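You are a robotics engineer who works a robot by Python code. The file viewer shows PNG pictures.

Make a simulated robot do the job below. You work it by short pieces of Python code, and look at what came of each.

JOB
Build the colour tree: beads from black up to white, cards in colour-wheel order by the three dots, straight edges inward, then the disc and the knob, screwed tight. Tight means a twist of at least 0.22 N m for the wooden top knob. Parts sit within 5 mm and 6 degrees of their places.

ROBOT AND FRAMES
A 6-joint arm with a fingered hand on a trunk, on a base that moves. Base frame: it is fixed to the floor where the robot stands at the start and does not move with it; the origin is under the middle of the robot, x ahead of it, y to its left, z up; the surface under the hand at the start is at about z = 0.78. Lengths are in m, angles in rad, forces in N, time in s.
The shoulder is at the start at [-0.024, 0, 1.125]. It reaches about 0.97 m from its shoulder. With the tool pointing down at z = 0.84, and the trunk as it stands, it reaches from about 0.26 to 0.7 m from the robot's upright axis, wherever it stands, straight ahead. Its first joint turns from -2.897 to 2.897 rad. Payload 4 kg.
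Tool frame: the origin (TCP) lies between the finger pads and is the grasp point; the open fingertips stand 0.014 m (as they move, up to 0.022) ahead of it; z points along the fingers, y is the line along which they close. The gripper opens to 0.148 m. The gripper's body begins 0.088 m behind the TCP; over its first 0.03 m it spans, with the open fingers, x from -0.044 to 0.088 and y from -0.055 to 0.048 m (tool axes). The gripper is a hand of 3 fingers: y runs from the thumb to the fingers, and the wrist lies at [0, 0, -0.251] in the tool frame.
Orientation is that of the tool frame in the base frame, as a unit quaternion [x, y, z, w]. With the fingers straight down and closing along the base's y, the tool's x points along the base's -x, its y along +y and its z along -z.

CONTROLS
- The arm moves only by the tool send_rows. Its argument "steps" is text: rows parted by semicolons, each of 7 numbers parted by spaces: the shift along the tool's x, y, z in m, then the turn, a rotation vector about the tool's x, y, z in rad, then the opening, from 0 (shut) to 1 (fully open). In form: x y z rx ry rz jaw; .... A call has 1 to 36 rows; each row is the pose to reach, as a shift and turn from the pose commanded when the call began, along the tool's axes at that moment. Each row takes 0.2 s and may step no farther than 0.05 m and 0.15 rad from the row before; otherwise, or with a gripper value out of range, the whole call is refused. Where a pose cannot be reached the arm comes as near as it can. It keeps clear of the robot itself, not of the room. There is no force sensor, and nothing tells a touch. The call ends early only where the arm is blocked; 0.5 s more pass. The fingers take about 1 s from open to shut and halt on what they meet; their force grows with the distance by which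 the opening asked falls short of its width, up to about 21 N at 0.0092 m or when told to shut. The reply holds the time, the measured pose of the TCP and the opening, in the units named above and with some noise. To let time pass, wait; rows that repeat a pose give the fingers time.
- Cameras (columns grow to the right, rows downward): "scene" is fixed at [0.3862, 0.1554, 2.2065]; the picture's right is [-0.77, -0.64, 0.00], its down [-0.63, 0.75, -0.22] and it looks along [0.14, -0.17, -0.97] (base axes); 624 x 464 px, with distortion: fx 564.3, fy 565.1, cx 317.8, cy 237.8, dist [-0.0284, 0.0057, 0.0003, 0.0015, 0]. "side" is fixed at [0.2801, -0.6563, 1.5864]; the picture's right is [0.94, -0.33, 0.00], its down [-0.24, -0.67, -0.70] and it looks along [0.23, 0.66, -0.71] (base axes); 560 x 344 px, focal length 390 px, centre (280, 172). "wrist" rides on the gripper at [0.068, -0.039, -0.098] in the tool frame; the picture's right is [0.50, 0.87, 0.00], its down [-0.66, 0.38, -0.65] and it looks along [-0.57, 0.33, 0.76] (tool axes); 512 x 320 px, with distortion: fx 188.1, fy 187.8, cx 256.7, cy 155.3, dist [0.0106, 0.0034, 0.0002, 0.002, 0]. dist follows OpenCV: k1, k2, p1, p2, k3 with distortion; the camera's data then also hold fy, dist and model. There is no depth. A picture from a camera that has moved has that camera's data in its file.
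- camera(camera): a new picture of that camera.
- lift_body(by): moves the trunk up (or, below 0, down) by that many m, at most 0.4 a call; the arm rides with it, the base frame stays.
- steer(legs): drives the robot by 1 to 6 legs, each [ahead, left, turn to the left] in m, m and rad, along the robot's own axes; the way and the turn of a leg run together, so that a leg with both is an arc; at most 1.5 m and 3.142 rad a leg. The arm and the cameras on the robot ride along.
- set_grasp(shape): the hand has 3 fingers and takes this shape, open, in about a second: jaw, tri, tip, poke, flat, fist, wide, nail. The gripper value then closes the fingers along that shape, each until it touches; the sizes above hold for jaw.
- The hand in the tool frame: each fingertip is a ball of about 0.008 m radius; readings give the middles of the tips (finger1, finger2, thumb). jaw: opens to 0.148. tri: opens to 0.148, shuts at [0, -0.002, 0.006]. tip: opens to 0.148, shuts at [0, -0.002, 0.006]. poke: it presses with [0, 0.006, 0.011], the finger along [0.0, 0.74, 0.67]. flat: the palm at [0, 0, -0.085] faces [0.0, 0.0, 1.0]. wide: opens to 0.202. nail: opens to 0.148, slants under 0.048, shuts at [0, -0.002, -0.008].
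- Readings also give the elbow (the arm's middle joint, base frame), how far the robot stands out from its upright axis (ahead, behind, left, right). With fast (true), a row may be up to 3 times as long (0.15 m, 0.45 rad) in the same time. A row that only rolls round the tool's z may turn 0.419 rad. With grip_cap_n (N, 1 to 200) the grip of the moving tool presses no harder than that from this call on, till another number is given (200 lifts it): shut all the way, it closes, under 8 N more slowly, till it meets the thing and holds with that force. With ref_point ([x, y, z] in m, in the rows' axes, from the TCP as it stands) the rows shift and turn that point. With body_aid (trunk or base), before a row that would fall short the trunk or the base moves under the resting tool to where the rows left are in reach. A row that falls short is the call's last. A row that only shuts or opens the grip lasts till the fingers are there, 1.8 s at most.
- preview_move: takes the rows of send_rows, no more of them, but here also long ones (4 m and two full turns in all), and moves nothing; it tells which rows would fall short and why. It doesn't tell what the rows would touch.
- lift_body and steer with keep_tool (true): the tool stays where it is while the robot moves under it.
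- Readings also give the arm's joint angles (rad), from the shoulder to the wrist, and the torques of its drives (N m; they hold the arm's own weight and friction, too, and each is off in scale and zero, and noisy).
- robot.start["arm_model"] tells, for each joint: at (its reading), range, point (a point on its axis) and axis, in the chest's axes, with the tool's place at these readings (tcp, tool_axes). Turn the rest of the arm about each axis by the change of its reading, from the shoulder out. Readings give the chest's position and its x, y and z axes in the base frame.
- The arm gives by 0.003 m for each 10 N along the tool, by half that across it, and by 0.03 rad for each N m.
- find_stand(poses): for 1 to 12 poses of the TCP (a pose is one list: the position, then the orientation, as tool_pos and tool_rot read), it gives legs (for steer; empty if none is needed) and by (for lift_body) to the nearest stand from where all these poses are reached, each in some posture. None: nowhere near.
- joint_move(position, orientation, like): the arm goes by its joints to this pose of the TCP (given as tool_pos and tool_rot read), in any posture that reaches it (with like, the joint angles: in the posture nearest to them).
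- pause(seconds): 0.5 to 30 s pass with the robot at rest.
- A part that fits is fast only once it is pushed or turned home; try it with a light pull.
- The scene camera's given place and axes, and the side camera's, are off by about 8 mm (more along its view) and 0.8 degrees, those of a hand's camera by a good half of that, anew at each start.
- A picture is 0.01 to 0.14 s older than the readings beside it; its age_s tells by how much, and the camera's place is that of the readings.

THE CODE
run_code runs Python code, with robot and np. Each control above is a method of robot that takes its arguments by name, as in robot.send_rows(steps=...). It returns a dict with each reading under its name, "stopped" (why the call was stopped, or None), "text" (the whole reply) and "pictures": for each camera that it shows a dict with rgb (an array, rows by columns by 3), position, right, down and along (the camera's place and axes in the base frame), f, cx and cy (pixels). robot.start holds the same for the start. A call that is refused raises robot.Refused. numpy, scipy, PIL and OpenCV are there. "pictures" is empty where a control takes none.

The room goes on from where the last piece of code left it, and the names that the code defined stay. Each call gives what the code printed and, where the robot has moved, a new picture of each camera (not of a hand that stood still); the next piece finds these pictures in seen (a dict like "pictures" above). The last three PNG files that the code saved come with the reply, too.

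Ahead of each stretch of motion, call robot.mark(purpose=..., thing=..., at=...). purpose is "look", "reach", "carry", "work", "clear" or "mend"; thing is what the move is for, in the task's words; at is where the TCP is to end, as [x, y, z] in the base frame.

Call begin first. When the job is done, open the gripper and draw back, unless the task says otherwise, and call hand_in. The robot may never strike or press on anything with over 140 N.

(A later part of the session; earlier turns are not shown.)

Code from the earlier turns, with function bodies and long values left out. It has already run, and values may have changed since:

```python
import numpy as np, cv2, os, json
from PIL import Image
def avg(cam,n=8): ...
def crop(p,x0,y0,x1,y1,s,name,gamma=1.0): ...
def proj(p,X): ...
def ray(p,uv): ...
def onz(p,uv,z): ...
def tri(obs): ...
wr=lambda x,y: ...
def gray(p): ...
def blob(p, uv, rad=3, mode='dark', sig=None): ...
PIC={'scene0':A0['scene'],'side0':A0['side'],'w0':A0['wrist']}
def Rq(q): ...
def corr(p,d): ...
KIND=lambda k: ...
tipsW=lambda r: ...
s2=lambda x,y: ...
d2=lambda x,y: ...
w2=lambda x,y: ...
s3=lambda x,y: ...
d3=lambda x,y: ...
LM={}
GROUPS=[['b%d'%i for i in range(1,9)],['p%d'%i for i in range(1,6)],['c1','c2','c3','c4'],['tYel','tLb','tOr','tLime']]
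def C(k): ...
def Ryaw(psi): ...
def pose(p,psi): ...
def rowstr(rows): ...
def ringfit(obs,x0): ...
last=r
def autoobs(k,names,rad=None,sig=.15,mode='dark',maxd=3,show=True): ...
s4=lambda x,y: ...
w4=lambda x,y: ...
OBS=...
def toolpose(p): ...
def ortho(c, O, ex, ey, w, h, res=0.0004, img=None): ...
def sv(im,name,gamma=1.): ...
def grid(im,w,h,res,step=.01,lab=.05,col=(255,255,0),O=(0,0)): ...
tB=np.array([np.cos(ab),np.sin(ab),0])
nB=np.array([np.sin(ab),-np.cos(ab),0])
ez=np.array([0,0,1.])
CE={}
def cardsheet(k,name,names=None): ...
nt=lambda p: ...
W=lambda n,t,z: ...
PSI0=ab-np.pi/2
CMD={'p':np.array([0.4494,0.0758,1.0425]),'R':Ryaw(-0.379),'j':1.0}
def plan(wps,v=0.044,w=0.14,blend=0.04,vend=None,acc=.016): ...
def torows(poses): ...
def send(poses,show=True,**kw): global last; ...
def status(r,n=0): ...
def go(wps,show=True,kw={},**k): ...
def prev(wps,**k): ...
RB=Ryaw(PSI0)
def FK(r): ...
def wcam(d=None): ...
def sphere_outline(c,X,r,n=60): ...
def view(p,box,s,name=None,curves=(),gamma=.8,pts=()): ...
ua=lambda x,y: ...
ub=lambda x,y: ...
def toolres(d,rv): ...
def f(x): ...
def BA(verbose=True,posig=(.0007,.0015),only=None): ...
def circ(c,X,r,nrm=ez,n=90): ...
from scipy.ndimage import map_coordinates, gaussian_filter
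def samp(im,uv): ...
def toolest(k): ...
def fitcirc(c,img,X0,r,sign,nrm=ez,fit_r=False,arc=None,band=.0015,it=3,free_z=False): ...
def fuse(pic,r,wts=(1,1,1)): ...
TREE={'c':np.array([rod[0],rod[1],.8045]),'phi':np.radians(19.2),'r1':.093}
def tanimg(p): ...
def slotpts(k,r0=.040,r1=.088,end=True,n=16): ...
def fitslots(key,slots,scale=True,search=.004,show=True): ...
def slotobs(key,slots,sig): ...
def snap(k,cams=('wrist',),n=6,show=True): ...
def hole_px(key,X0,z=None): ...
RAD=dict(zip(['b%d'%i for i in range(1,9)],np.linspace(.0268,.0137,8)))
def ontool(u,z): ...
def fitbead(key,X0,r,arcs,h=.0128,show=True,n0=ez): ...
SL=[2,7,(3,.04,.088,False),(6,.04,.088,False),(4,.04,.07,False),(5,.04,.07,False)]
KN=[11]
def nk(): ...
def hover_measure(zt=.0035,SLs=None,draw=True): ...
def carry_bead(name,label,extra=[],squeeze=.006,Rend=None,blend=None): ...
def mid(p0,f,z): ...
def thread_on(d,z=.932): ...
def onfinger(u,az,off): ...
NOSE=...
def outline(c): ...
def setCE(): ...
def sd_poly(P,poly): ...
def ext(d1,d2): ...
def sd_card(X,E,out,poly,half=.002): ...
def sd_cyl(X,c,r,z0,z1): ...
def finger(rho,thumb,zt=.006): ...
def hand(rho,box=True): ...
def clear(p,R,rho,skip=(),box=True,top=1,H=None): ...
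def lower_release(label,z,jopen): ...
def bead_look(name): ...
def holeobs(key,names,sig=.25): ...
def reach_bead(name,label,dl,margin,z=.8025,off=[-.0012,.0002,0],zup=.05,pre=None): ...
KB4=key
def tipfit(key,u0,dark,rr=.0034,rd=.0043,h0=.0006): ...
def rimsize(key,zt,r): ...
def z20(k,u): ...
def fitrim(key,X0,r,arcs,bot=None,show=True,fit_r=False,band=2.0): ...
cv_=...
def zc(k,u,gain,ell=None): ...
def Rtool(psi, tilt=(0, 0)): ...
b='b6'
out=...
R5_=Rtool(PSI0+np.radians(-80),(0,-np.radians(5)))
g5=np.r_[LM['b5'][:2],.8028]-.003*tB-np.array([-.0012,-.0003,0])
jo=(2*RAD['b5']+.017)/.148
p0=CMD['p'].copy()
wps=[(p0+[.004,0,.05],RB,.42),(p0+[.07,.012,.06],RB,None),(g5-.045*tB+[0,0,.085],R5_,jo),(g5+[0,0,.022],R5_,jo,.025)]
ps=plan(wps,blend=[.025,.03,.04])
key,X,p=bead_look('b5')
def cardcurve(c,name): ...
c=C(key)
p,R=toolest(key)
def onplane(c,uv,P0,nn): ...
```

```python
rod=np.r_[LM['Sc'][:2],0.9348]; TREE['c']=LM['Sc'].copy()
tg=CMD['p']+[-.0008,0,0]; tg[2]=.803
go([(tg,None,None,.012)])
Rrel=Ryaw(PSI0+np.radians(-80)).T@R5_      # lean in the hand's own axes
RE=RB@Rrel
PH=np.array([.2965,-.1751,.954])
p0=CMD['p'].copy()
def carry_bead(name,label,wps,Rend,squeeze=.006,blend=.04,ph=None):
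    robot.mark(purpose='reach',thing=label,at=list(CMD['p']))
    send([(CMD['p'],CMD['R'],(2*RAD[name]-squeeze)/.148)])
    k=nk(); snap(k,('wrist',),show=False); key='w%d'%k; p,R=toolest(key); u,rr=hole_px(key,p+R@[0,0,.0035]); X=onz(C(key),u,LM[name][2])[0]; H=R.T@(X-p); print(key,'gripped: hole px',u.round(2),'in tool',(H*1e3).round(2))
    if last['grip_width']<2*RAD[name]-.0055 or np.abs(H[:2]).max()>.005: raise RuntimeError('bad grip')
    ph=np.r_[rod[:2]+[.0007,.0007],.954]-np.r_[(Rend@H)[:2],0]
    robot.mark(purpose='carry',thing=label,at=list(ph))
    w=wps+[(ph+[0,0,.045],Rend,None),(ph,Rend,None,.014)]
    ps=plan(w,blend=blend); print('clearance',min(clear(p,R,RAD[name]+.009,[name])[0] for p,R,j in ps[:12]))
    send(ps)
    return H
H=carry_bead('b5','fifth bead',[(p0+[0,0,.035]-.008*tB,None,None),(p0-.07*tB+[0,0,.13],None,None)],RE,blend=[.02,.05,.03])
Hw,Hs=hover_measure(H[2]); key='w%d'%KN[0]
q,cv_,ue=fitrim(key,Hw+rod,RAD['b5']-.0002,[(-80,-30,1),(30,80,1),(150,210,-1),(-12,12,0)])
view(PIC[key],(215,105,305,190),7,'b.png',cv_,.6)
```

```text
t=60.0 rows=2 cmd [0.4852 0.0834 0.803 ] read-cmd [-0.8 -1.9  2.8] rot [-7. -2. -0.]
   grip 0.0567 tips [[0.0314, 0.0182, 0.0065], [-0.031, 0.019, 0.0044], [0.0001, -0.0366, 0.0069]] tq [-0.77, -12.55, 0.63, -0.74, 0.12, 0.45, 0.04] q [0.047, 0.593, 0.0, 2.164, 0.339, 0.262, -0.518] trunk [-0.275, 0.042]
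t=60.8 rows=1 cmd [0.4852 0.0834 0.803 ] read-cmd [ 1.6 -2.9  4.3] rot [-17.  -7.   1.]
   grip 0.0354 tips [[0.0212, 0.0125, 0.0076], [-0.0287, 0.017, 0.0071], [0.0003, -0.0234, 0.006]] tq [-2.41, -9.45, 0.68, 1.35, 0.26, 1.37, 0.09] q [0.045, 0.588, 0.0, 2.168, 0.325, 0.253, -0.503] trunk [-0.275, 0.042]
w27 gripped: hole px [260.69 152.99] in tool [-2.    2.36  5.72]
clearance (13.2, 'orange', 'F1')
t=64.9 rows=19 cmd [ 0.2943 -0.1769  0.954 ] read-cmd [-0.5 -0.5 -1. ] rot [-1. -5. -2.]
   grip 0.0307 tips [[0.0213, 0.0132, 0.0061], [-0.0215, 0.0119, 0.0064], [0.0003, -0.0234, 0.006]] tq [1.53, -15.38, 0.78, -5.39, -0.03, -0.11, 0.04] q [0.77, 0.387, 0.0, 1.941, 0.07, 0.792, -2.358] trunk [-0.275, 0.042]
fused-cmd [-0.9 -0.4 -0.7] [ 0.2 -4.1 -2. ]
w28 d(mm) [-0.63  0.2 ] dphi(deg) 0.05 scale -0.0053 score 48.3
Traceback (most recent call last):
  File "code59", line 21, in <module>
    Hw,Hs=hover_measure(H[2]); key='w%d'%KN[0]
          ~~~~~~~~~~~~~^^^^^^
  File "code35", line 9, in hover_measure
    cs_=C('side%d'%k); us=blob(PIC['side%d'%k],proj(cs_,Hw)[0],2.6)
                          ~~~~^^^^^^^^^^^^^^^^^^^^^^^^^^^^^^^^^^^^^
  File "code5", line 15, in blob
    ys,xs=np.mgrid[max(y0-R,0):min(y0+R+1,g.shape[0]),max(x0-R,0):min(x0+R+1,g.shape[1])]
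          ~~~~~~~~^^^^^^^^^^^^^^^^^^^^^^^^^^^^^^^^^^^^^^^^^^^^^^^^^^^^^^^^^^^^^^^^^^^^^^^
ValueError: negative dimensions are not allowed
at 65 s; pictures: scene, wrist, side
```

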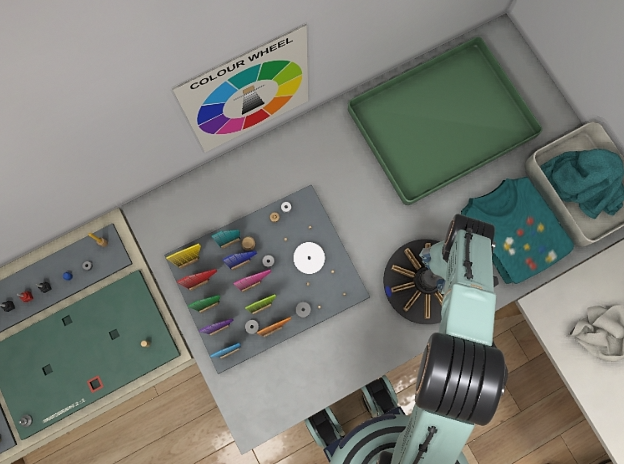

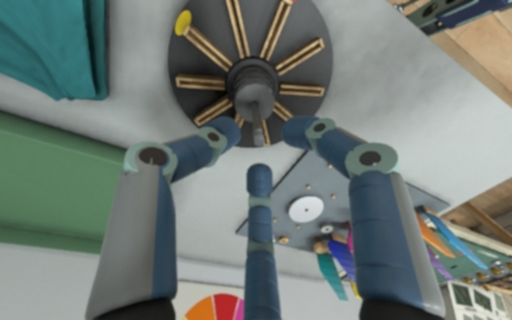

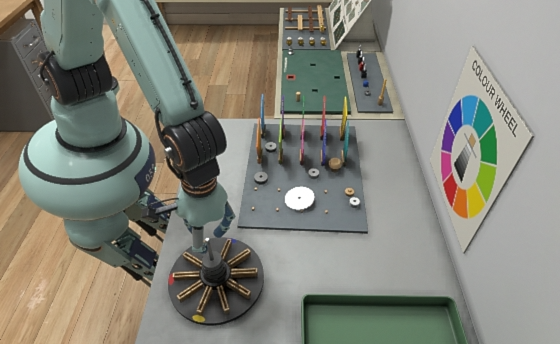

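```python
k=nk(); snap(k,('scene','side'))
def relocate(name,k,guess=None):
    X0=LM[name] if guess is None else guess; o=[]
    for cam in('scene','side'):
        key=cam+str(k); c=C(key); u=proj(c,X0)[0]; g=gaussian_filter(gray(PIC[key]),.7); x,y=np.round(u).astype(int); sub=g[y-3:y+4,x-3:x+4]; j,i=np.unravel_index(sub.argmin(),sub.shape)
        u=blob(PIC[key],(x-3+i,y-3+j),2.8); o.append((c,u)); print(cam,nt(onz(c,u,LM[name][2])[0]))
    return tri(o)
X,e=relocate('b5',k); print(nt(X),e,nt(LM['b5']))
B5=np.r_[X[:2],LM['b5'][2]]
for c_ in NOSE: w,z0,z1=NOSE[c_]; NOSE[c_]=(w-.0015,z0,z1-.003)
ZB=.7875
def outline(c): 
    w,z0,z1=NOSE[c]; return np.array([(0,ZB),(.053,ZB),(.053,.803),(w,z0),(w,z1),(.028,.9165),(0,.9165)])
out=[]
for dl in range(-120,61,10):
  for tl in(0,2,3):
        R=Rtool(PSI0+np.radians(dl),(0,-np.radians(tl))); p=np.r_[B5[:2],.8045+.022*np.sin(np.radians(tl))]
        out.append((min(clear(p,R,RAD['b5']+.009+o,['b5'])[0] for o in(0,.006)),dl,tl))
for tl in(0,2,3): print(tl,sorted([o for o in out if o[2]==tl])[::-1][:5])
crop(PIC['w27'],100,40,420,240,4,'a.png',.7)
```

```text
scene [0.4133 0.2681 0.8006]
side [0.4137 0.2678 0.8006]
[0.4135 0.2681 0.8003] [array([-0., -0.]), array([-0.1,  0. ])] [0.4107 0.2723 0.8006]
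0 [((4.1, 'orange', 'palm'), -70, 0), ((4.1, 'orange', 'palm'), -80, 0), ((2.9, 'lime', 'palm'), -90, 0), ((2.2, 'orange', 'palm'), 10, 0), ((1.4, 'orange', 'palm'), 20, 0)]
2 [((7.3, 'orange', 'palm'), -80, 2), ((6.8, 'orange', 'F1'), -70, 2), ((6.0, 'lime', 'palm'), -90, 2), ((5.0, 'peg1', 'T'), 10, 2), ((4.0, 'orange', 'palm'), 30, 2)]
3 [((8.2, 'lime', 'palm'), -80, 3), ((7.7, 'lime', 'palm'), -90, 3), ((7.0, 'orange', 'F1'), -70, 3), ((5.8, 'orange', 'palm'), 30, 3), ((5.0, 'peg1', 'T'), 10, 3)]
at 65 s; pictures: a.png
```

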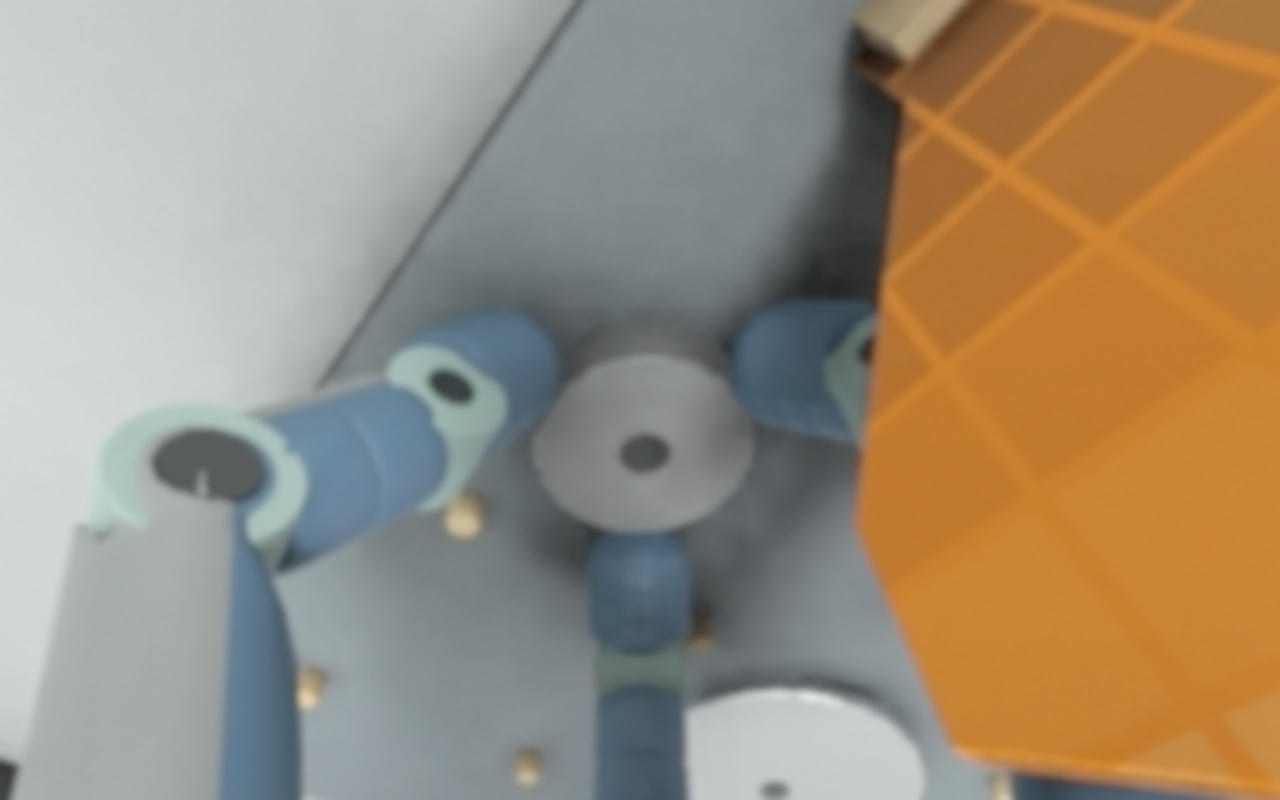

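```python
LM5old=LM['b5'].copy(); OBS[:]=[(k_,'b5old' if l=='b5' else l,u,s) for k_,l,u,s in OBS]; LM['b5old']=LM5old; GROUPS[0][GROUPS[0].index('b5')]='b5old'; LM['b5']=B5
R5_=Ryaw(PSI0+np.radians(-76)); g5=np.r_[B5[:2],.8037]-.0015*tB+np.array([.0003,0,0]); jo=(2*RAD['b5']+.015)/.148
p0=CMD['p'].copy()
robot.mark(purpose='mend',thing='fifth bead',at=list(g5))
wps=[(p0+[.05,.03,.012],None,jo),(g5-.045*tB+[0,0,.095],R5_,jo),(g5+[0,0,.02],R5_,jo,.03),(g5,R5_,jo,.012)]
ps=plan(wps,blend=[.03,.04,.005]); print('clearance',[clear(p,R,j*.074+.009,['b5'])[0] for p,R,j in ps[-5:]])
send(ps)
key,X,p=bead_look('b5')
```

```text
clearance [(20.7, 'orange', 'F1'), (14.3, 'orange', 'F1'), (13.4, 'orange', 'F1'), (12.3, 'lime', 'palm'), (3.6, 'orange', 'palm')]
t=68.7 rows=17 cmd [0.4859 0.0791 0.8037] read-cmd [-1.  -1.   0.4] rot [ 4.  1. -4.]
   grip 0.0513 tips [[0.0302, 0.0167, 0.0063], [-0.03, 0.0172, 0.0056], [0.0004, -0.034, 0.0065]] tq [0.06, -15.35, 0.6, -3.24, 0.12, -0.18, -0.02] q [0.009, 0.595, 0.0, 2.157, 0.014, 0.26, -0.232] trunk [-0.275, 0.042]
fused-cmd [-1.4 -1.1  0.5] [ 4.5  1.2 -3.2]
bead - hand (world mm) [ 2.07  0.88 -3.58] r 0.004177415203482463  bead-LM [ 0.33 -1.6   0.  ]
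at 69 s; pictures: scene, wrist, side
```

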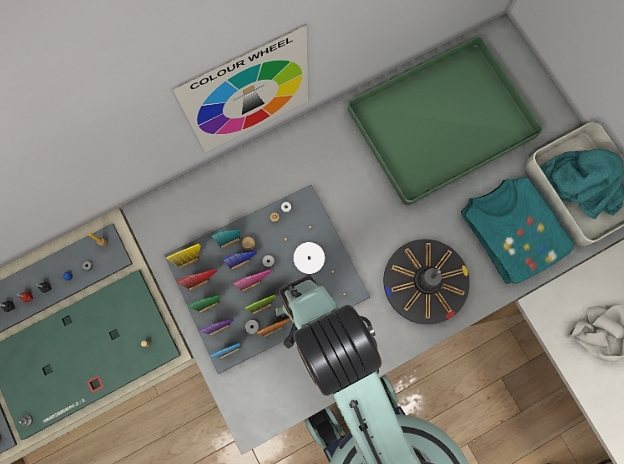

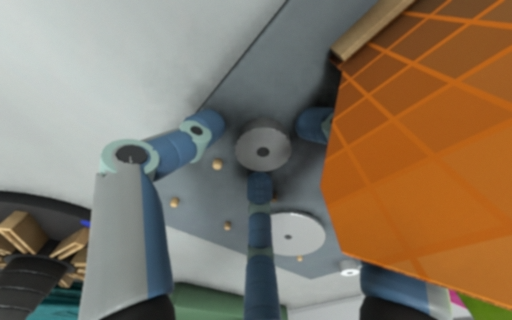

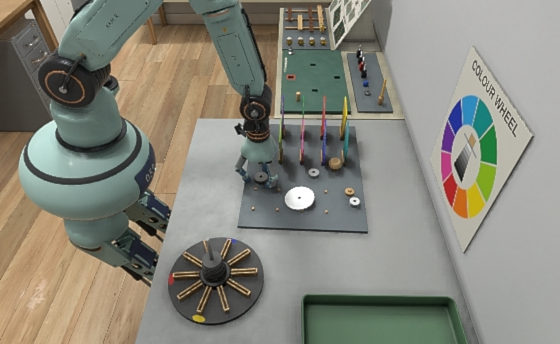

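```python
def grip_bead(name,label,squeeze=.007):
    robot.mark(purpose='reach',thing=label,at=list(CMD['p'])); tq0=np.array(last['joint torques'])
    send([(CMD['p'],CMD['R'],(2*RAD[name]-squeeze)/.148)])
    k=nk(); snap(k,('wrist',),show=False); key='w%d'%k; p,R=toolest(key); u,rr=hole_px(key,p+R@[0,0,.0035]); X=onz(C(key),u,LM[name][2])[0]; H=R.T@(X-p); print(key,'gripped: hole px',u.round(2),'in tool',(H*1e3).round(2),'dT',np.array(last['joint torques'])-tq0)
    if last['grip_width']<2*RAD[name]-.0045 or np.abs(H[:2]).max()>.005 or last['joint torques'][1]-tq0[1]>2.2: raise RuntimeError('bad grip')
    return H
def carry_bead(name,label,H,wps,blend=.04,Rend=None):
    Rend=RB if Rend is None else Rend
    ph=np.r_[rod[:2]+[.0009,.0007],.954]-np.r_[(Rend@H)[:2],0]
    robot.mark(purpose='carry',thing=label,at=list(ph))
    w=wps+[(ph+[0,0,.045],Rend,None),(ph,Rend,None,.014)]
    ps=plan(w,blend=blend); print('clearance',min(clear(p,R,RAD[name]+.009,[name])[0] for p,R,j in ps[:12]))
    send(ps[:3],show=False)
    if last['grip_width']<2*RAD[name]-.0045: raise RuntimeError('lost')
    send(ps[3:])
p0=CMD['p'].copy()
H=grip_bead('b5','fifth bead')
carry_bead('b5','fifth bead',H,[(p0+[0,0,.035]-.006*tB,None,None),(p0-.07*tB+[0,0,.13],None,None)],blend=[.02,.05,.03])
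Hw,Hs=hover_measure(H[2]); key='w%d'%KN[0]
q,cv_,ue=fitrim(key,Hw+rod,RAD['b5']-.0002,[(-80,-30,1),(30,80,1),(150,210,-1),(-12,12,0)])
```

```text
t=69.8 rows=1 cmd [0.4859 0.0791 0.8037] read-cmd [-0.9 -1.1  0.4] rot [ 4. -2. -4.]
   grip 0.0326 tips [[0.0221, 0.0116, 0.0059], [-0.0221, 0.0117, 0.006], [0.0001, -0.023, 0.0058]] tq [0.27, -16.17, 0.67, -2.98, 0.03, -0.11, 0.02] q [0.009, 0.595, 0.0, 2.157, 0.014, 0.258, -0.232] trunk [-0.275, 0.042]
w31 gripped: hole px [261.35 153.36] in tool [-0.5   1.93  3.56] dT [ 0.21 -0.82  0.07  0.26 -0.09  0.07  0.04]
Traceback (most recent call last):
  File "code62", line 18, in <module>
    H=grip_bead('b5','fifth bead')
  File "code62", line 6, in grip_bead
    if last['grip_width']<2*RAD[name]-.0045 or np.abs(H[:2]).max()>.005 or last['joint torques'][1]-tq0[1]>2.2: raise RuntimeError('bad grip')
                                                                                                                ^^^^^^^^^^^^^^^^^^^^^^^^^^^^^^
RuntimeError: bad grip
at 70 s; pictures: scene, wrist, side
```

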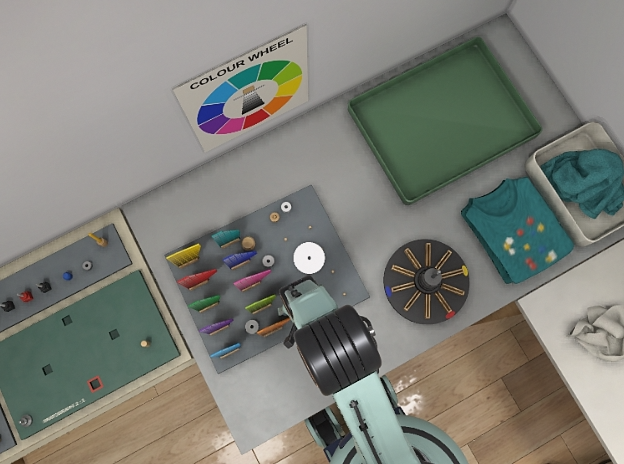

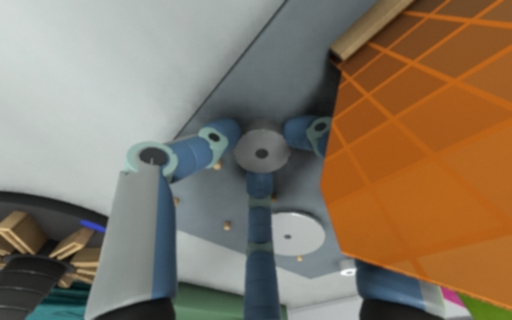

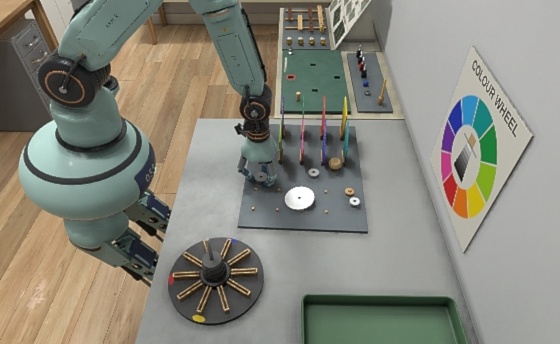

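```python
key='w31'; c=C(key); p,R=toolest(key); X=onz(c,(261.35,153.36),LM['b5'][2])[0]
for k_,XX in(('w30',onz(C('w30'),hole_px('w30',LM['b5'])[0],LM['b5'][2])[0]),('w26',LM['b5old'])):
    cc=C(k_); far=np.arctan2(*(XX-cc['position'])[1::-1])
    print(k_,fitcirc(cc,gray(PIC[k_]),XX-[0,0,.0004],.0185,0,fit_r=True,band=.002)[1:])
c0=C('scene0')
for b_ in ('b2','b3','b4','b5old','b6','b7','b8'): print(b_,fitcirc(c0,gray(PIC['scene0']),LM[b_]-[0,0,.002],RAD[b_[:2]],0,fit_r=True,band=.004)[1:],RAD[b_[:2]])
m=wcam(); f3=np.array(last['fingertips'])
view(PIC[key],(190,95,330,215),9,'a.png',[sphere_outline(m,X_,.008) for X_ in f3]+[(circ(c,X-[0,0,.0004],.0193),(0,255,0))],.7)
```

```text
w30 (np.float64(0.019066564448944254), np.float64(0.00017824007632090736))
w26 (np.float64(0.018927566048542625), np.float64(0.0002619348057876168))
b2 (np.float64(0.02648368347115118), np.float64(0.001093057672334562)) 0.02492857142857143
b3 (np.float64(0.02343806644402116), np.float64(0.00107818270078733)) 0.02305714285714286
b4 (np.float64(0.020296844305137545), np.float64(0.0004403220451276724)) 0.021185714285714287
b5old (np.float64(0.018594271010667542), np.float64(0.0002789024155001355)) 0.019314285714285714
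b6 (np.float64(0.016795558522958064), np.float64(0.0004489316242461131)) 0.017442857142857142
b7 (np.float64(0.014702053679834405), np.float64(0.00022130320032005788)) 0.015571428571428573
b8 (np.float64(0.01299642163609765), np.float64(0.0002505110562797789)) 0.0137
at 70 s; pictures: a.png
```

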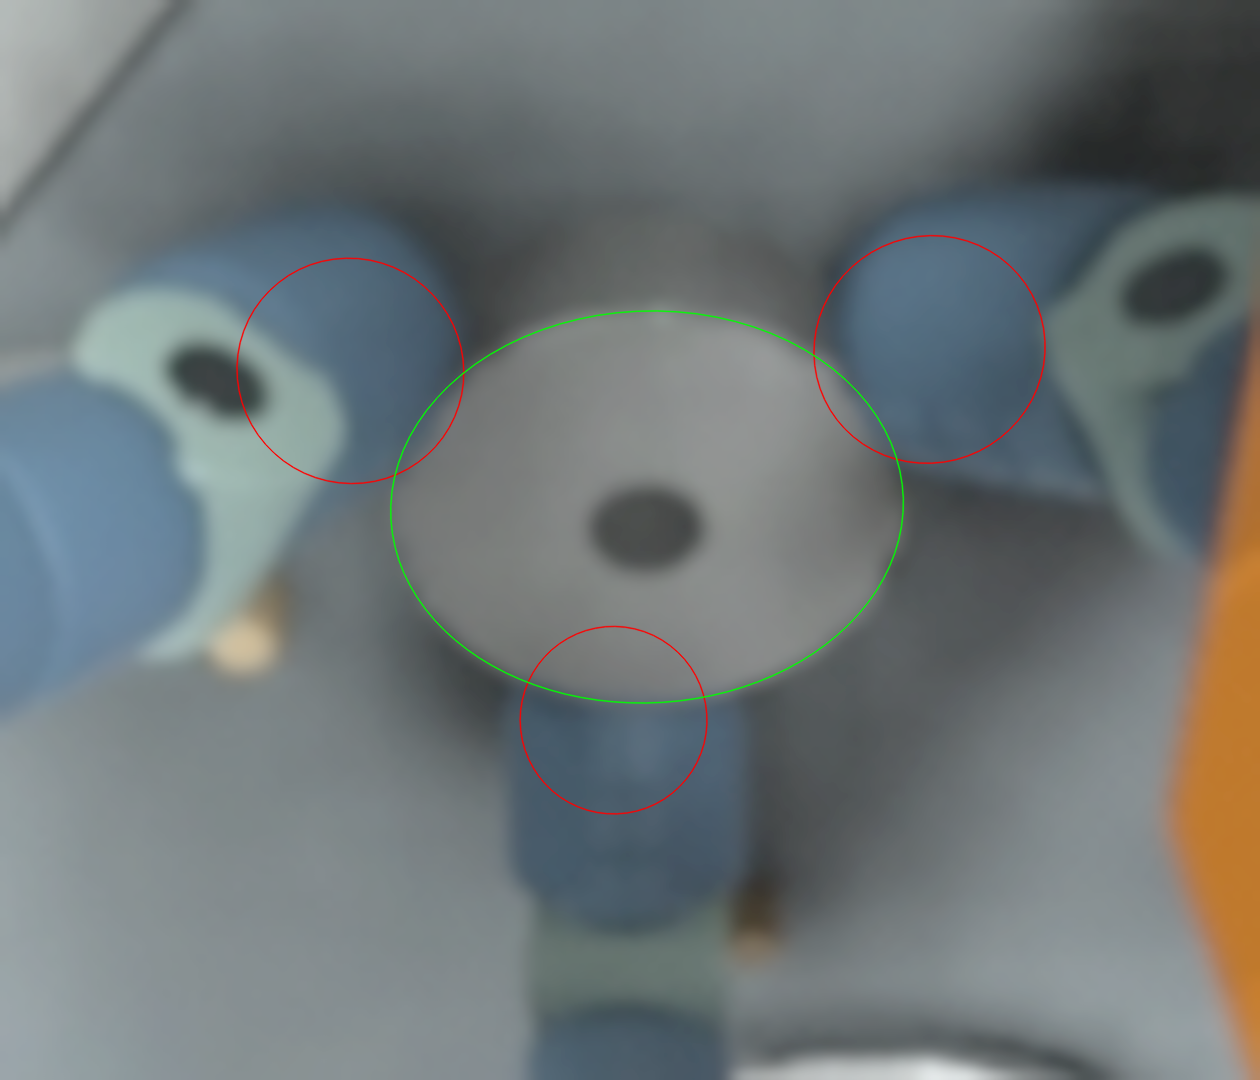

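```python
RAD.update(b5=.019,b6=.0172,b7=.0153,b8=.0135)
def grip_bead(name,label,squeeze=.0115):
    robot.mark(purpose='reach',thing=label,at=list(CMD['p'])); tq0=np.array(last['joint torques']); jw=2*RAD[name]-squeeze
    send([(CMD['p'],CMD['R'],jw/.148)])
    k=nk(); snap(k,('wrist',),show=False); key='w%d'%k; p,R=toolest(key); u,rr=hole_px(key,p+R@[0,0,.0035]); X=onz(C(key),u,LM[name][2])[0]; H=R.T@(X-p); print(key,'gripped: hole px',u.round(2),'in tool',(H*1e3).round(2),'dT',np.array(last['joint torques'])-tq0,'asked',jw)
    return H
H=grip_bead('b5','fifth bead')
view(PIC['w%d'%KN[0]],(190,95,330,215),6,'a.png',[],.7)
```

```text
t=70.5 rows=1 cmd [0.4859 0.0791 0.8037] read-cmd [-0.8 -1.1  0.4] rot [ 4. -2. -4.]
   grip 0.0331 tips [[0.0216, 0.012, 0.0054], [-0.0219, 0.0121, 0.005], [-0.0006, -0.0217, 0.005]] tq [0.16, -16.12, 0.63, -2.97, 0.01, -0.12, 0.01] q [0.009, 0.595, 0.0, 2.157, 0.014, 0.258, -0.232] trunk [-0.275, 0.042]
w32 gripped: hole px [262.14 154.07] in tool [-0.78  2.73  3.56] dT [-0.11  0.05 -0.04  0.01 -0.02 -0.01 -0.01] asked 0.0265
at 70 s; pictures: scene, wrist, side, a.png
```

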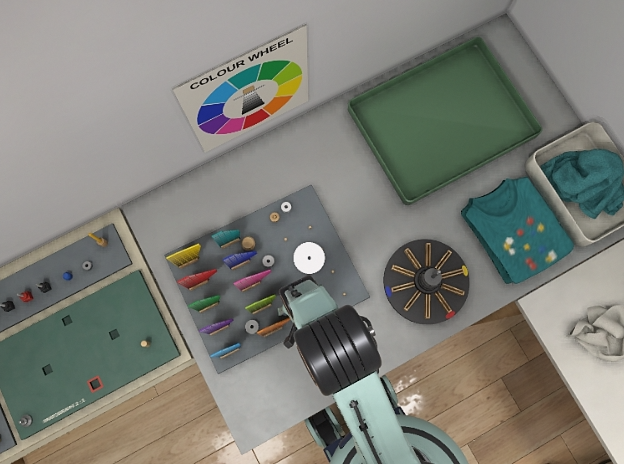

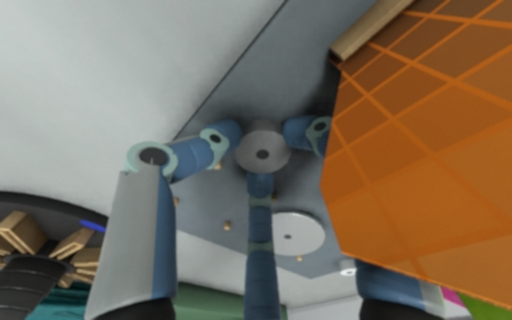

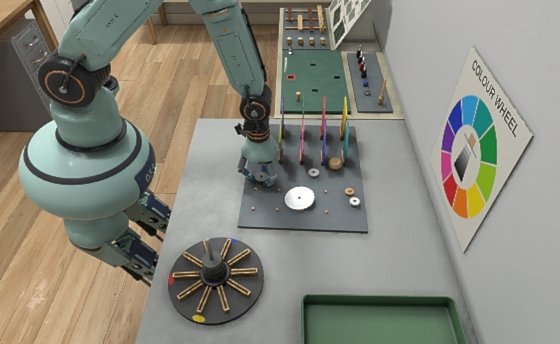

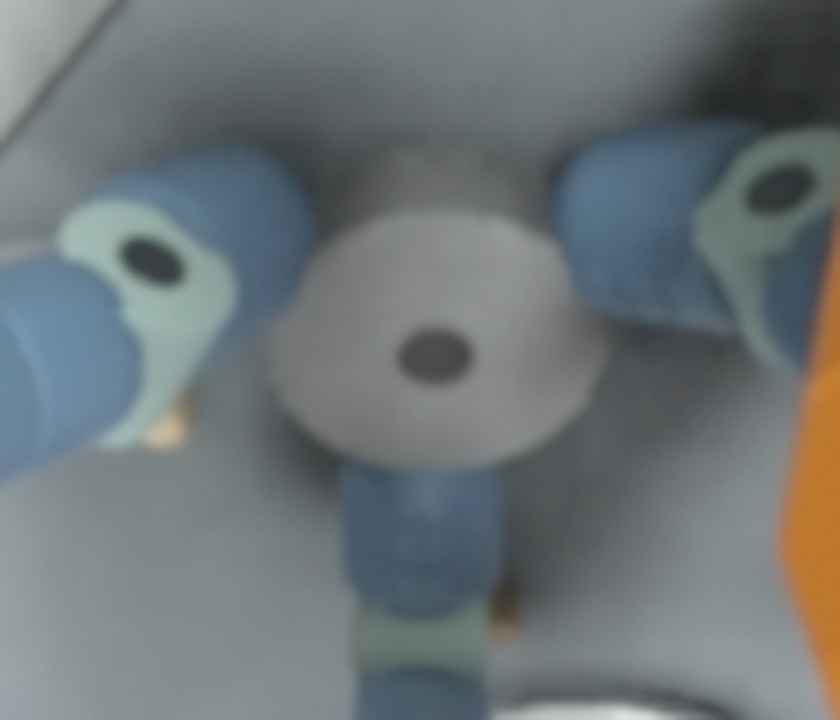

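```python
def carry_bead(name,label,H,wps,blend=.04,Rend=None):
    Rend=RB if Rend is None else Rend
    ph=np.r_[rod[:2]+[.0009,.0007],.954]-np.r_[(Rend@H)[:2],0]
    robot.mark(purpose='carry',thing=label,at=list(ph))
    w=wps+[(ph+[0,0,.045],Rend,None),(ph,Rend,None,.014)]
    ps=plan(w,blend=blend); print('clearance',min(clear(p,R,RAD[name]+.009,[name])[0] for p,R,j in ps[:12]))
    send(ps[:2],show=False)
    if last['grip_width']<CMD['j']*.148+.003: raise RuntimeError('lost')
    send(ps[2:])
carry_bead('b5','fifth bead',H,[(p0+[0,0,.035]-.006*tB,None,None),(p0-.07*tB+[0,0,.13],None,None)],blend=[.02,.05,.03])
Hw,Hs=hover_measure(H[2]); key='w%d'%KN[0]
q,cv_,ue=fitrim(key,Hw+rod,RAD['b5'],[(-80,-30,1),(30,80,1),(150,210,-1),(-12,12,0)])
```

```text
clearance (12.6, 'orange', 'F1')
t=74.9 rows=16 cmd [ 0.2951 -0.1774  0.954 ] read-cmd [-1.3 -0.5 -0.1] rot [-1.  4. -6.]
   grip 0.0336 tips [[0.0216, 0.012, 0.0054], [-0.0219, 0.0121, 0.005], [-0.0006, -0.0217, 0.005]] tq [1.41, -15.0, 0.69, -5.26, -0.04, -0.22, 0.05] q [0.791, 0.354, 0.0, 2.004, 0.141, 0.696, -2.429] trunk [-0.275, 0.042]
fused-cmd [-1.6 -0.4 -0.9] [-0.5  4.3 -4.4]
w33 d(mm) [-0.16  0.08] dphi(deg) 0.10 scale -0.0024 score 46.1
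hole px [262.32 154.42] r 4.05 hand [-2.32 -1.93 18.32] | hole-rod wrist [-0.22  0.41 14.75]  side [-1.54  0.2  16.31] side px res [ 0.09 -0.36]
w33 centre-rod [-1.4   0.3  15.28] tilt deg [0.8 0.5] +- [0.5 0.6] rms 0.32
at 75 s; pictures: scene, wrist, side, a.png
```

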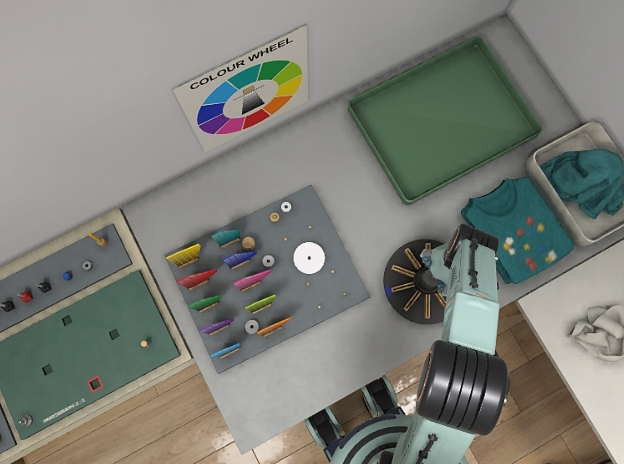

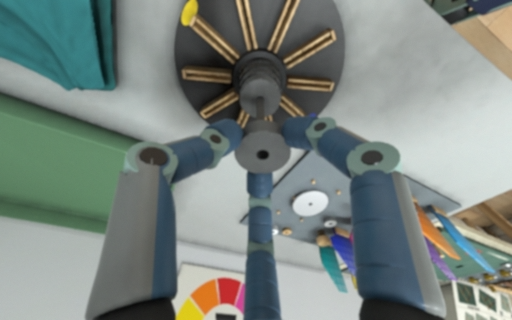

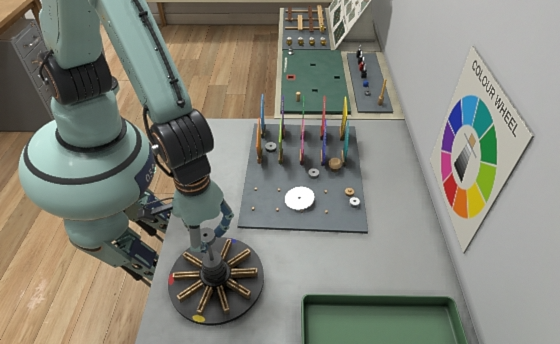

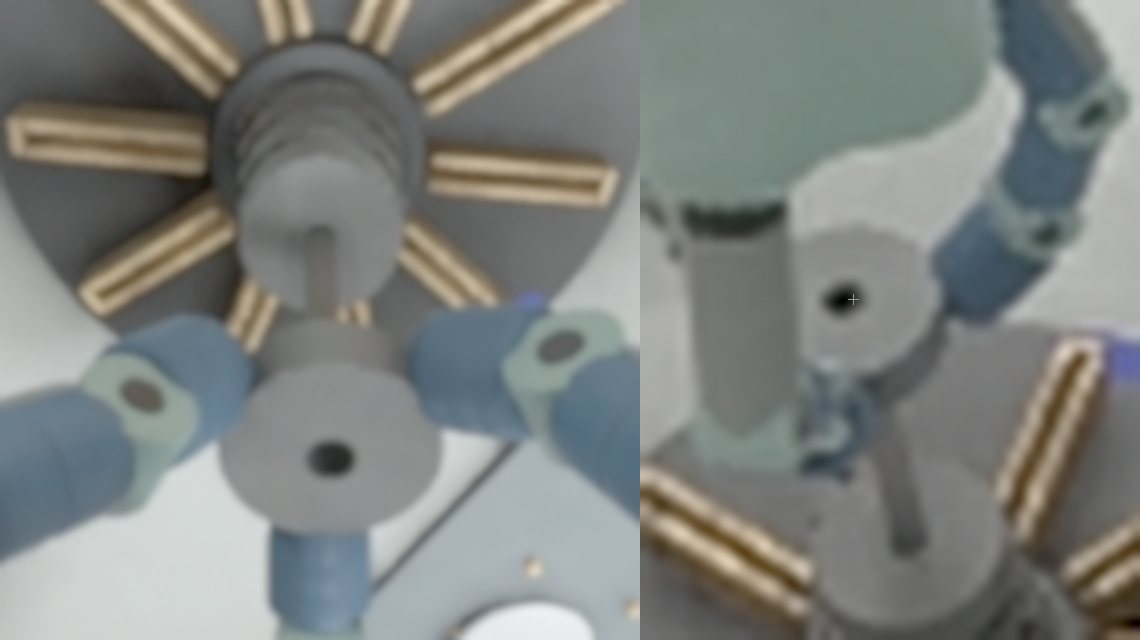

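```python
dz=thread_on([.0004,-.0001],z=.9335); print(dz)
```

```text
t=76.0 rows=3 cmd [ 0.2955 -0.1775  0.9335] read-cmd [-1.1 -1.4  3. ] rot [-4.  3. -6.]
   grip 0.0341 tips [[0.0216, 0.012, 0.0054], [-0.0202, 0.012, 0.0056], [-0.0006, -0.0217, 0.005]] tq [1.57, -11.93, 0.62, -3.65, 0.08, -0.21, -0.02] q [0.785, 0.389, 0.0, 2.009, 0.148, 0.653, -2.435] trunk [-0.275, 0.042]
fused-cmd [-1.  -1.   2.1] [-4.2  3.  -3.4]
w34 d(mm) [-0.26  0.03] dphi(deg) 0.16 scale -0.0030 score 49.6
   hand rel tree [-1.23 -2.61] z 0.9355874805597285
0.002087480559728516
at 76 s; pictures: scene, wrist, side, a.png
```

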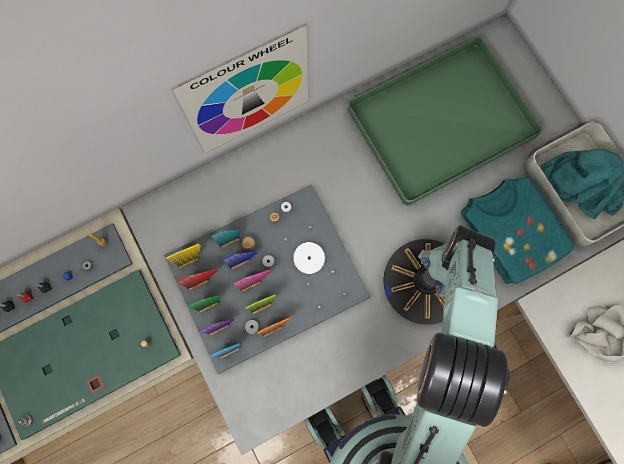

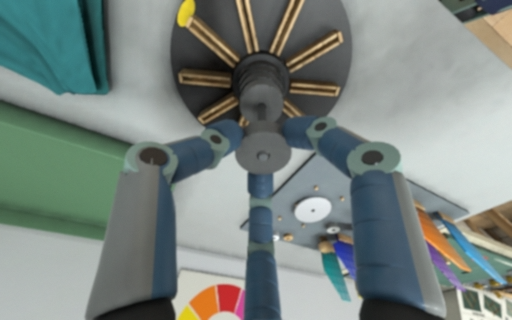

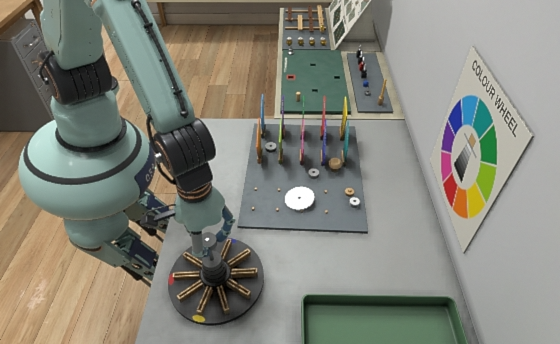

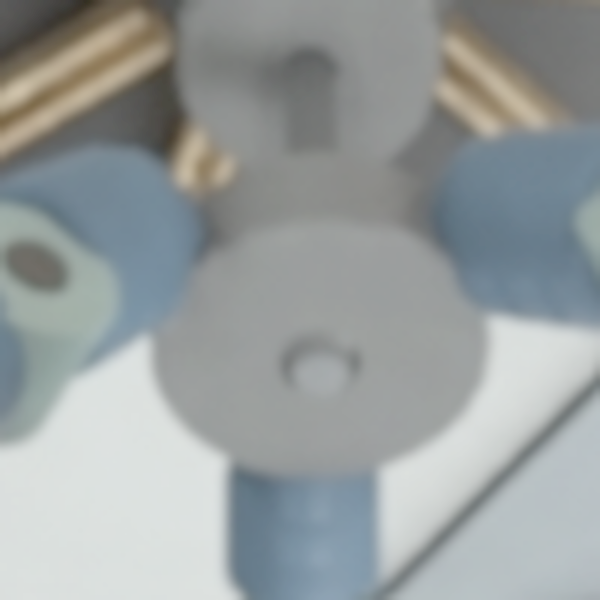

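```python
key='w%d'%KN[0]; pp_=avg('wrist',20); PIC[key]['f32']=pp_['f32']; PIC[key]['rgb']=pp_['rgb']
q,cv_,ue=fitrim(key,onz(C(key),(262.5,156),.933)[0],RAD['b5'],[(-80,-30,1),(30,80,1),(150,210,-1),(-12,12,0)])
uc=proj(C(key),q[:3]+[0,0,.0004])[0]; print(uc)
q0,_,_=fitrim('w33',Hw+rod,RAD['b5'],[(-80,-30,1),(30,80,1),(150,210,-1),(-12,12,0)]); u0=proj(C('w33'),q0[:3]+[0,0,.0004])[0]; ucc=uc-u0+[262.32,154.42]; print(ucc)
Image.fromarray(np.hstack([zc('w23',(259,158),3,(258.3,157.6)),zc(key,(262,156),3,ucc),zc('w25',(259,158),3)])).save('a.png')
```

```text
w34 centre-rod [-0.21  0.23 -1.68] tilt deg [0.4 1.8] +- [0.5 0.6] rms 0.32
[263.2326 155.0099]
w33 centre-rod [-1.4   0.3  15.28] tilt deg [0.8 0.5] +- [0.5 0.6] rms 0.32
[263.2707 155.2868]
at 76 s; pictures: a.png
```

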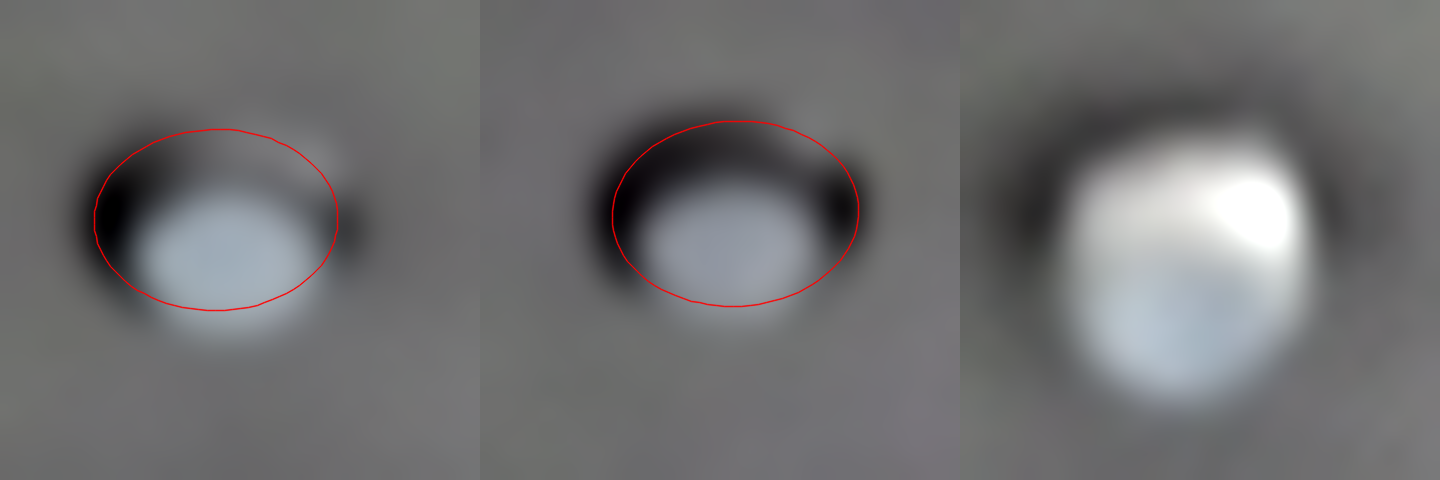

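```python
robot.mark(purpose='work',thing='fifth bead',at=list(CMD['p']-[0,0,.003]))
p0=CMD['p'].copy(); j=CMD['j']
send([(p0+[0,0,-.0015],RB,j),(p0+[0,0,-.003],RB,j)])
k=nk(); snap(k,('wrist',)); key='w%d'%k
view(PIC[key],(210,95,310,195),6,'a.png',[],.5)
```

```text
t=76.9 rows=2 cmd [ 0.2955 -0.1775  0.9305] read-cmd [-1.2 -1.7  5.6] rot [-4.  1. -4.]
   grip 0.0334 tips [[0.0216, 0.012, 0.0054], [-0.0202, 0.012, 0.0056], [0.0008, -0.0206, 0.0051]] tq [1.08, -9.37, 0.69, -2.91, 0.08, -0.36, 0.0] q [0.787, 0.391, 0.0, 2.009, 0.15, 0.651, -2.436] trunk [-0.275, 0.042]
fused-cmd [-1.6 -0.9  4.9] [-4.5  1.9 -4.1]
at 77 s; pictures: scene, wrist, side, a.png
```

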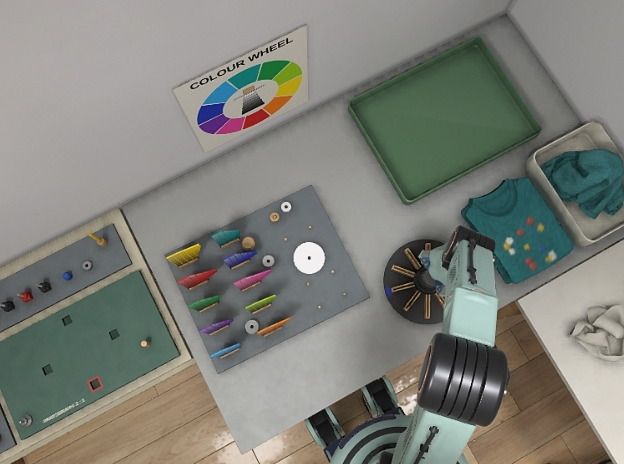

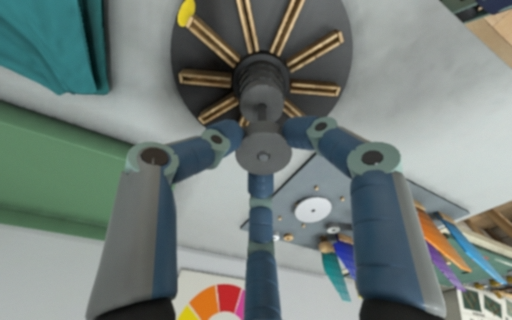

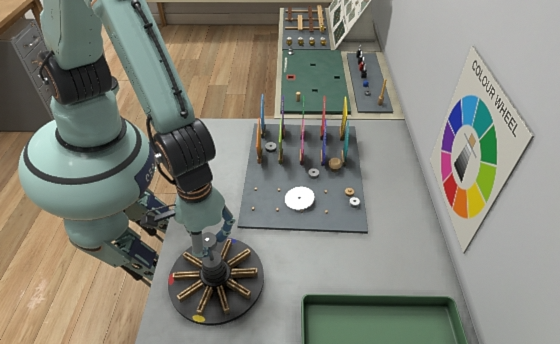

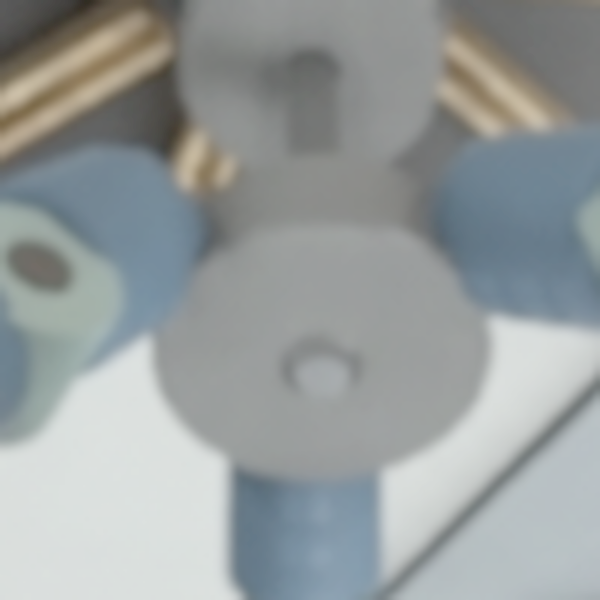

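```python
robot.mark(purpose='mend',thing='fifth bead',at=list(CMD['p']+[.001,.0003,.002]))
p0=CMD['p'].copy()
send([(p0+d,RB,j) for d in([.0002,.0001,.006],[.0009,.0003,.0068],[.0010,.0003,.0045],[.0011,.0003,.002])])
k=nk(); snap(k,('wrist',)); key='w%d'%k
qq,_,_=fitslots(key,SL); pp,R=toolest(key); print('   hand rel tree',((pp[:2]-qq[:2]-rod[:2])*1e3).round(2),'z',pp[2])
Image.fromarray(np.hstack([zc('w35',(262,156),3),zc(key,(262,156),3)])).save('a.png')
```

```text
t=78.0 rows=4 cmd [ 0.2966 -0.1772  0.9325] read-cmd [-1.4 -0.1  0.1] rot [-3.  5. -4.]
   grip 0.0332 tips [[0.0216, 0.012, 0.0054], [-0.0202, 0.012, 0.0056], [0.0008, -0.0206, 0.0051]] tq [0.58, -14.79, 0.53, -5.12, 0.32, -0.14, 0.04] q [0.782, 0.394, 0.0, 2.011, 0.147, 0.648, -2.429] trunk [-0.275, 0.042]
fused-cmd [-1.1 -0.3  0. ] [-2.3  4.4 -4.7]
w36 d(mm) [-0.39  0.52] dphi(deg) 0.08 scale -0.0033 score 51.2
   hand rel tree [-0.13 -2.08] z 0.9325131848206266
at 78 s; pictures: scene, wrist, side, a.png
```

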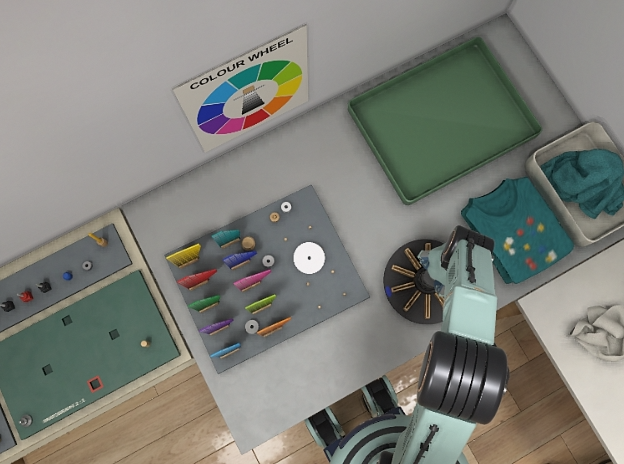

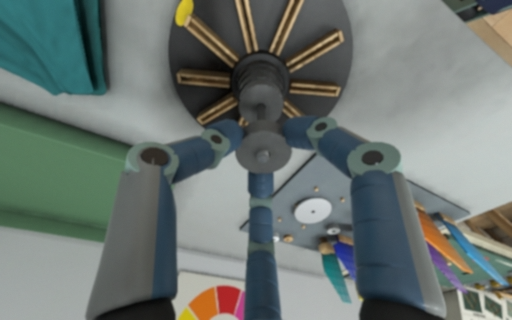

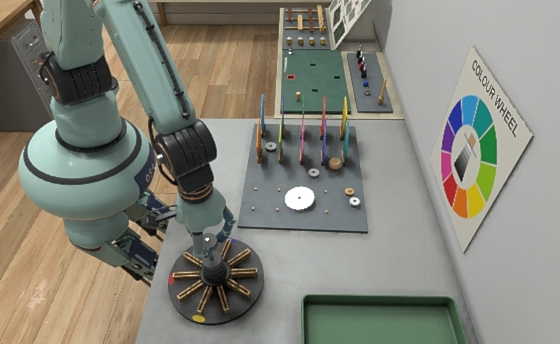

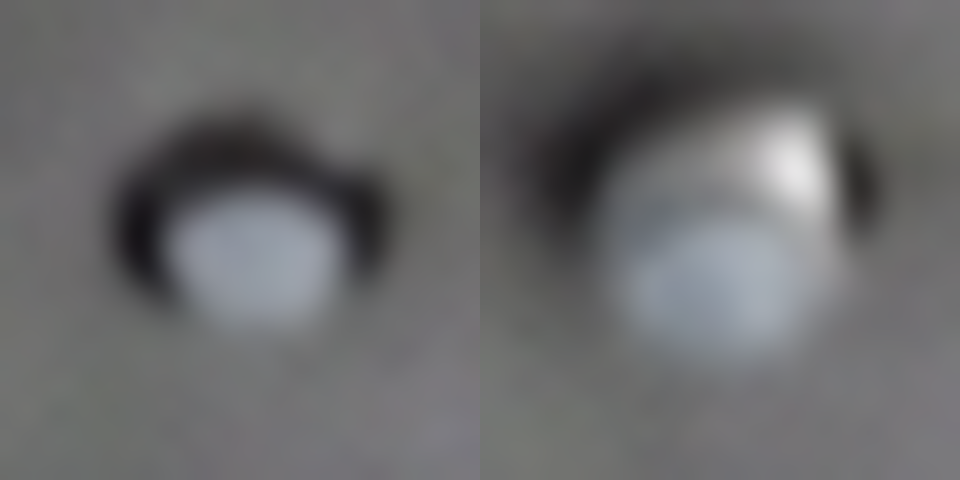

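```python
c=C('side26'); cv_=[]
for i,b_ in enumerate(['b1','b2','b3','b4']): cv_.append(circ(c,np.r_[rod[:2],.807+.0135*(i+1)],[.0267,.0248,.0229,.021][i]))
a=view(PIC['side26'],(190,230,240,295),12,None,cv_,.6); b=view(PIC['side26'],(190,230,240,295),12,None,[],.6)
Image.fromarray(np.hstack([a,b])).save('a.png')
for z in(.858,.860,.862,.864):
    X,rr,e=fitcirc(C(key),gray(PIC[key]),np.r_[rod[:2]+qq[:2],z],.021,0,fit_r=True,arc=np.radians(np.arange(80,290,6)),band=.002); print(z,((X[:2]-rod[:2]-qq[:2])*1e3).round(2),rr,e)
for k_ in('b6','tOr','tLime','tLb'): print(k_,nt(LM[k_]))
crop(PIC[KB4],270,190,380,300,9,'b.png',.7)
```

```text
0.858 [2.33 0.57] 0.022317997702112444 0.0008045417147677108
0.86 [1.34 0.4 ] 0.02205675699179411 0.0007907957446180494
0.862 [0.35 0.24] 0.021800269889442916 0.0007797584151936777
0.864 [-0.62  0.08] 0.021549731525403328 0.0007748985368460983
b6 [0.4306 0.3993 0.8005]
tOr [0.4014 0.3871 0.9161]
tLime [0.4627 0.3875 0.916 ]
tLb [0.3999 0.5021 0.9163]
at 78 s; pictures: a.png, b.png
```

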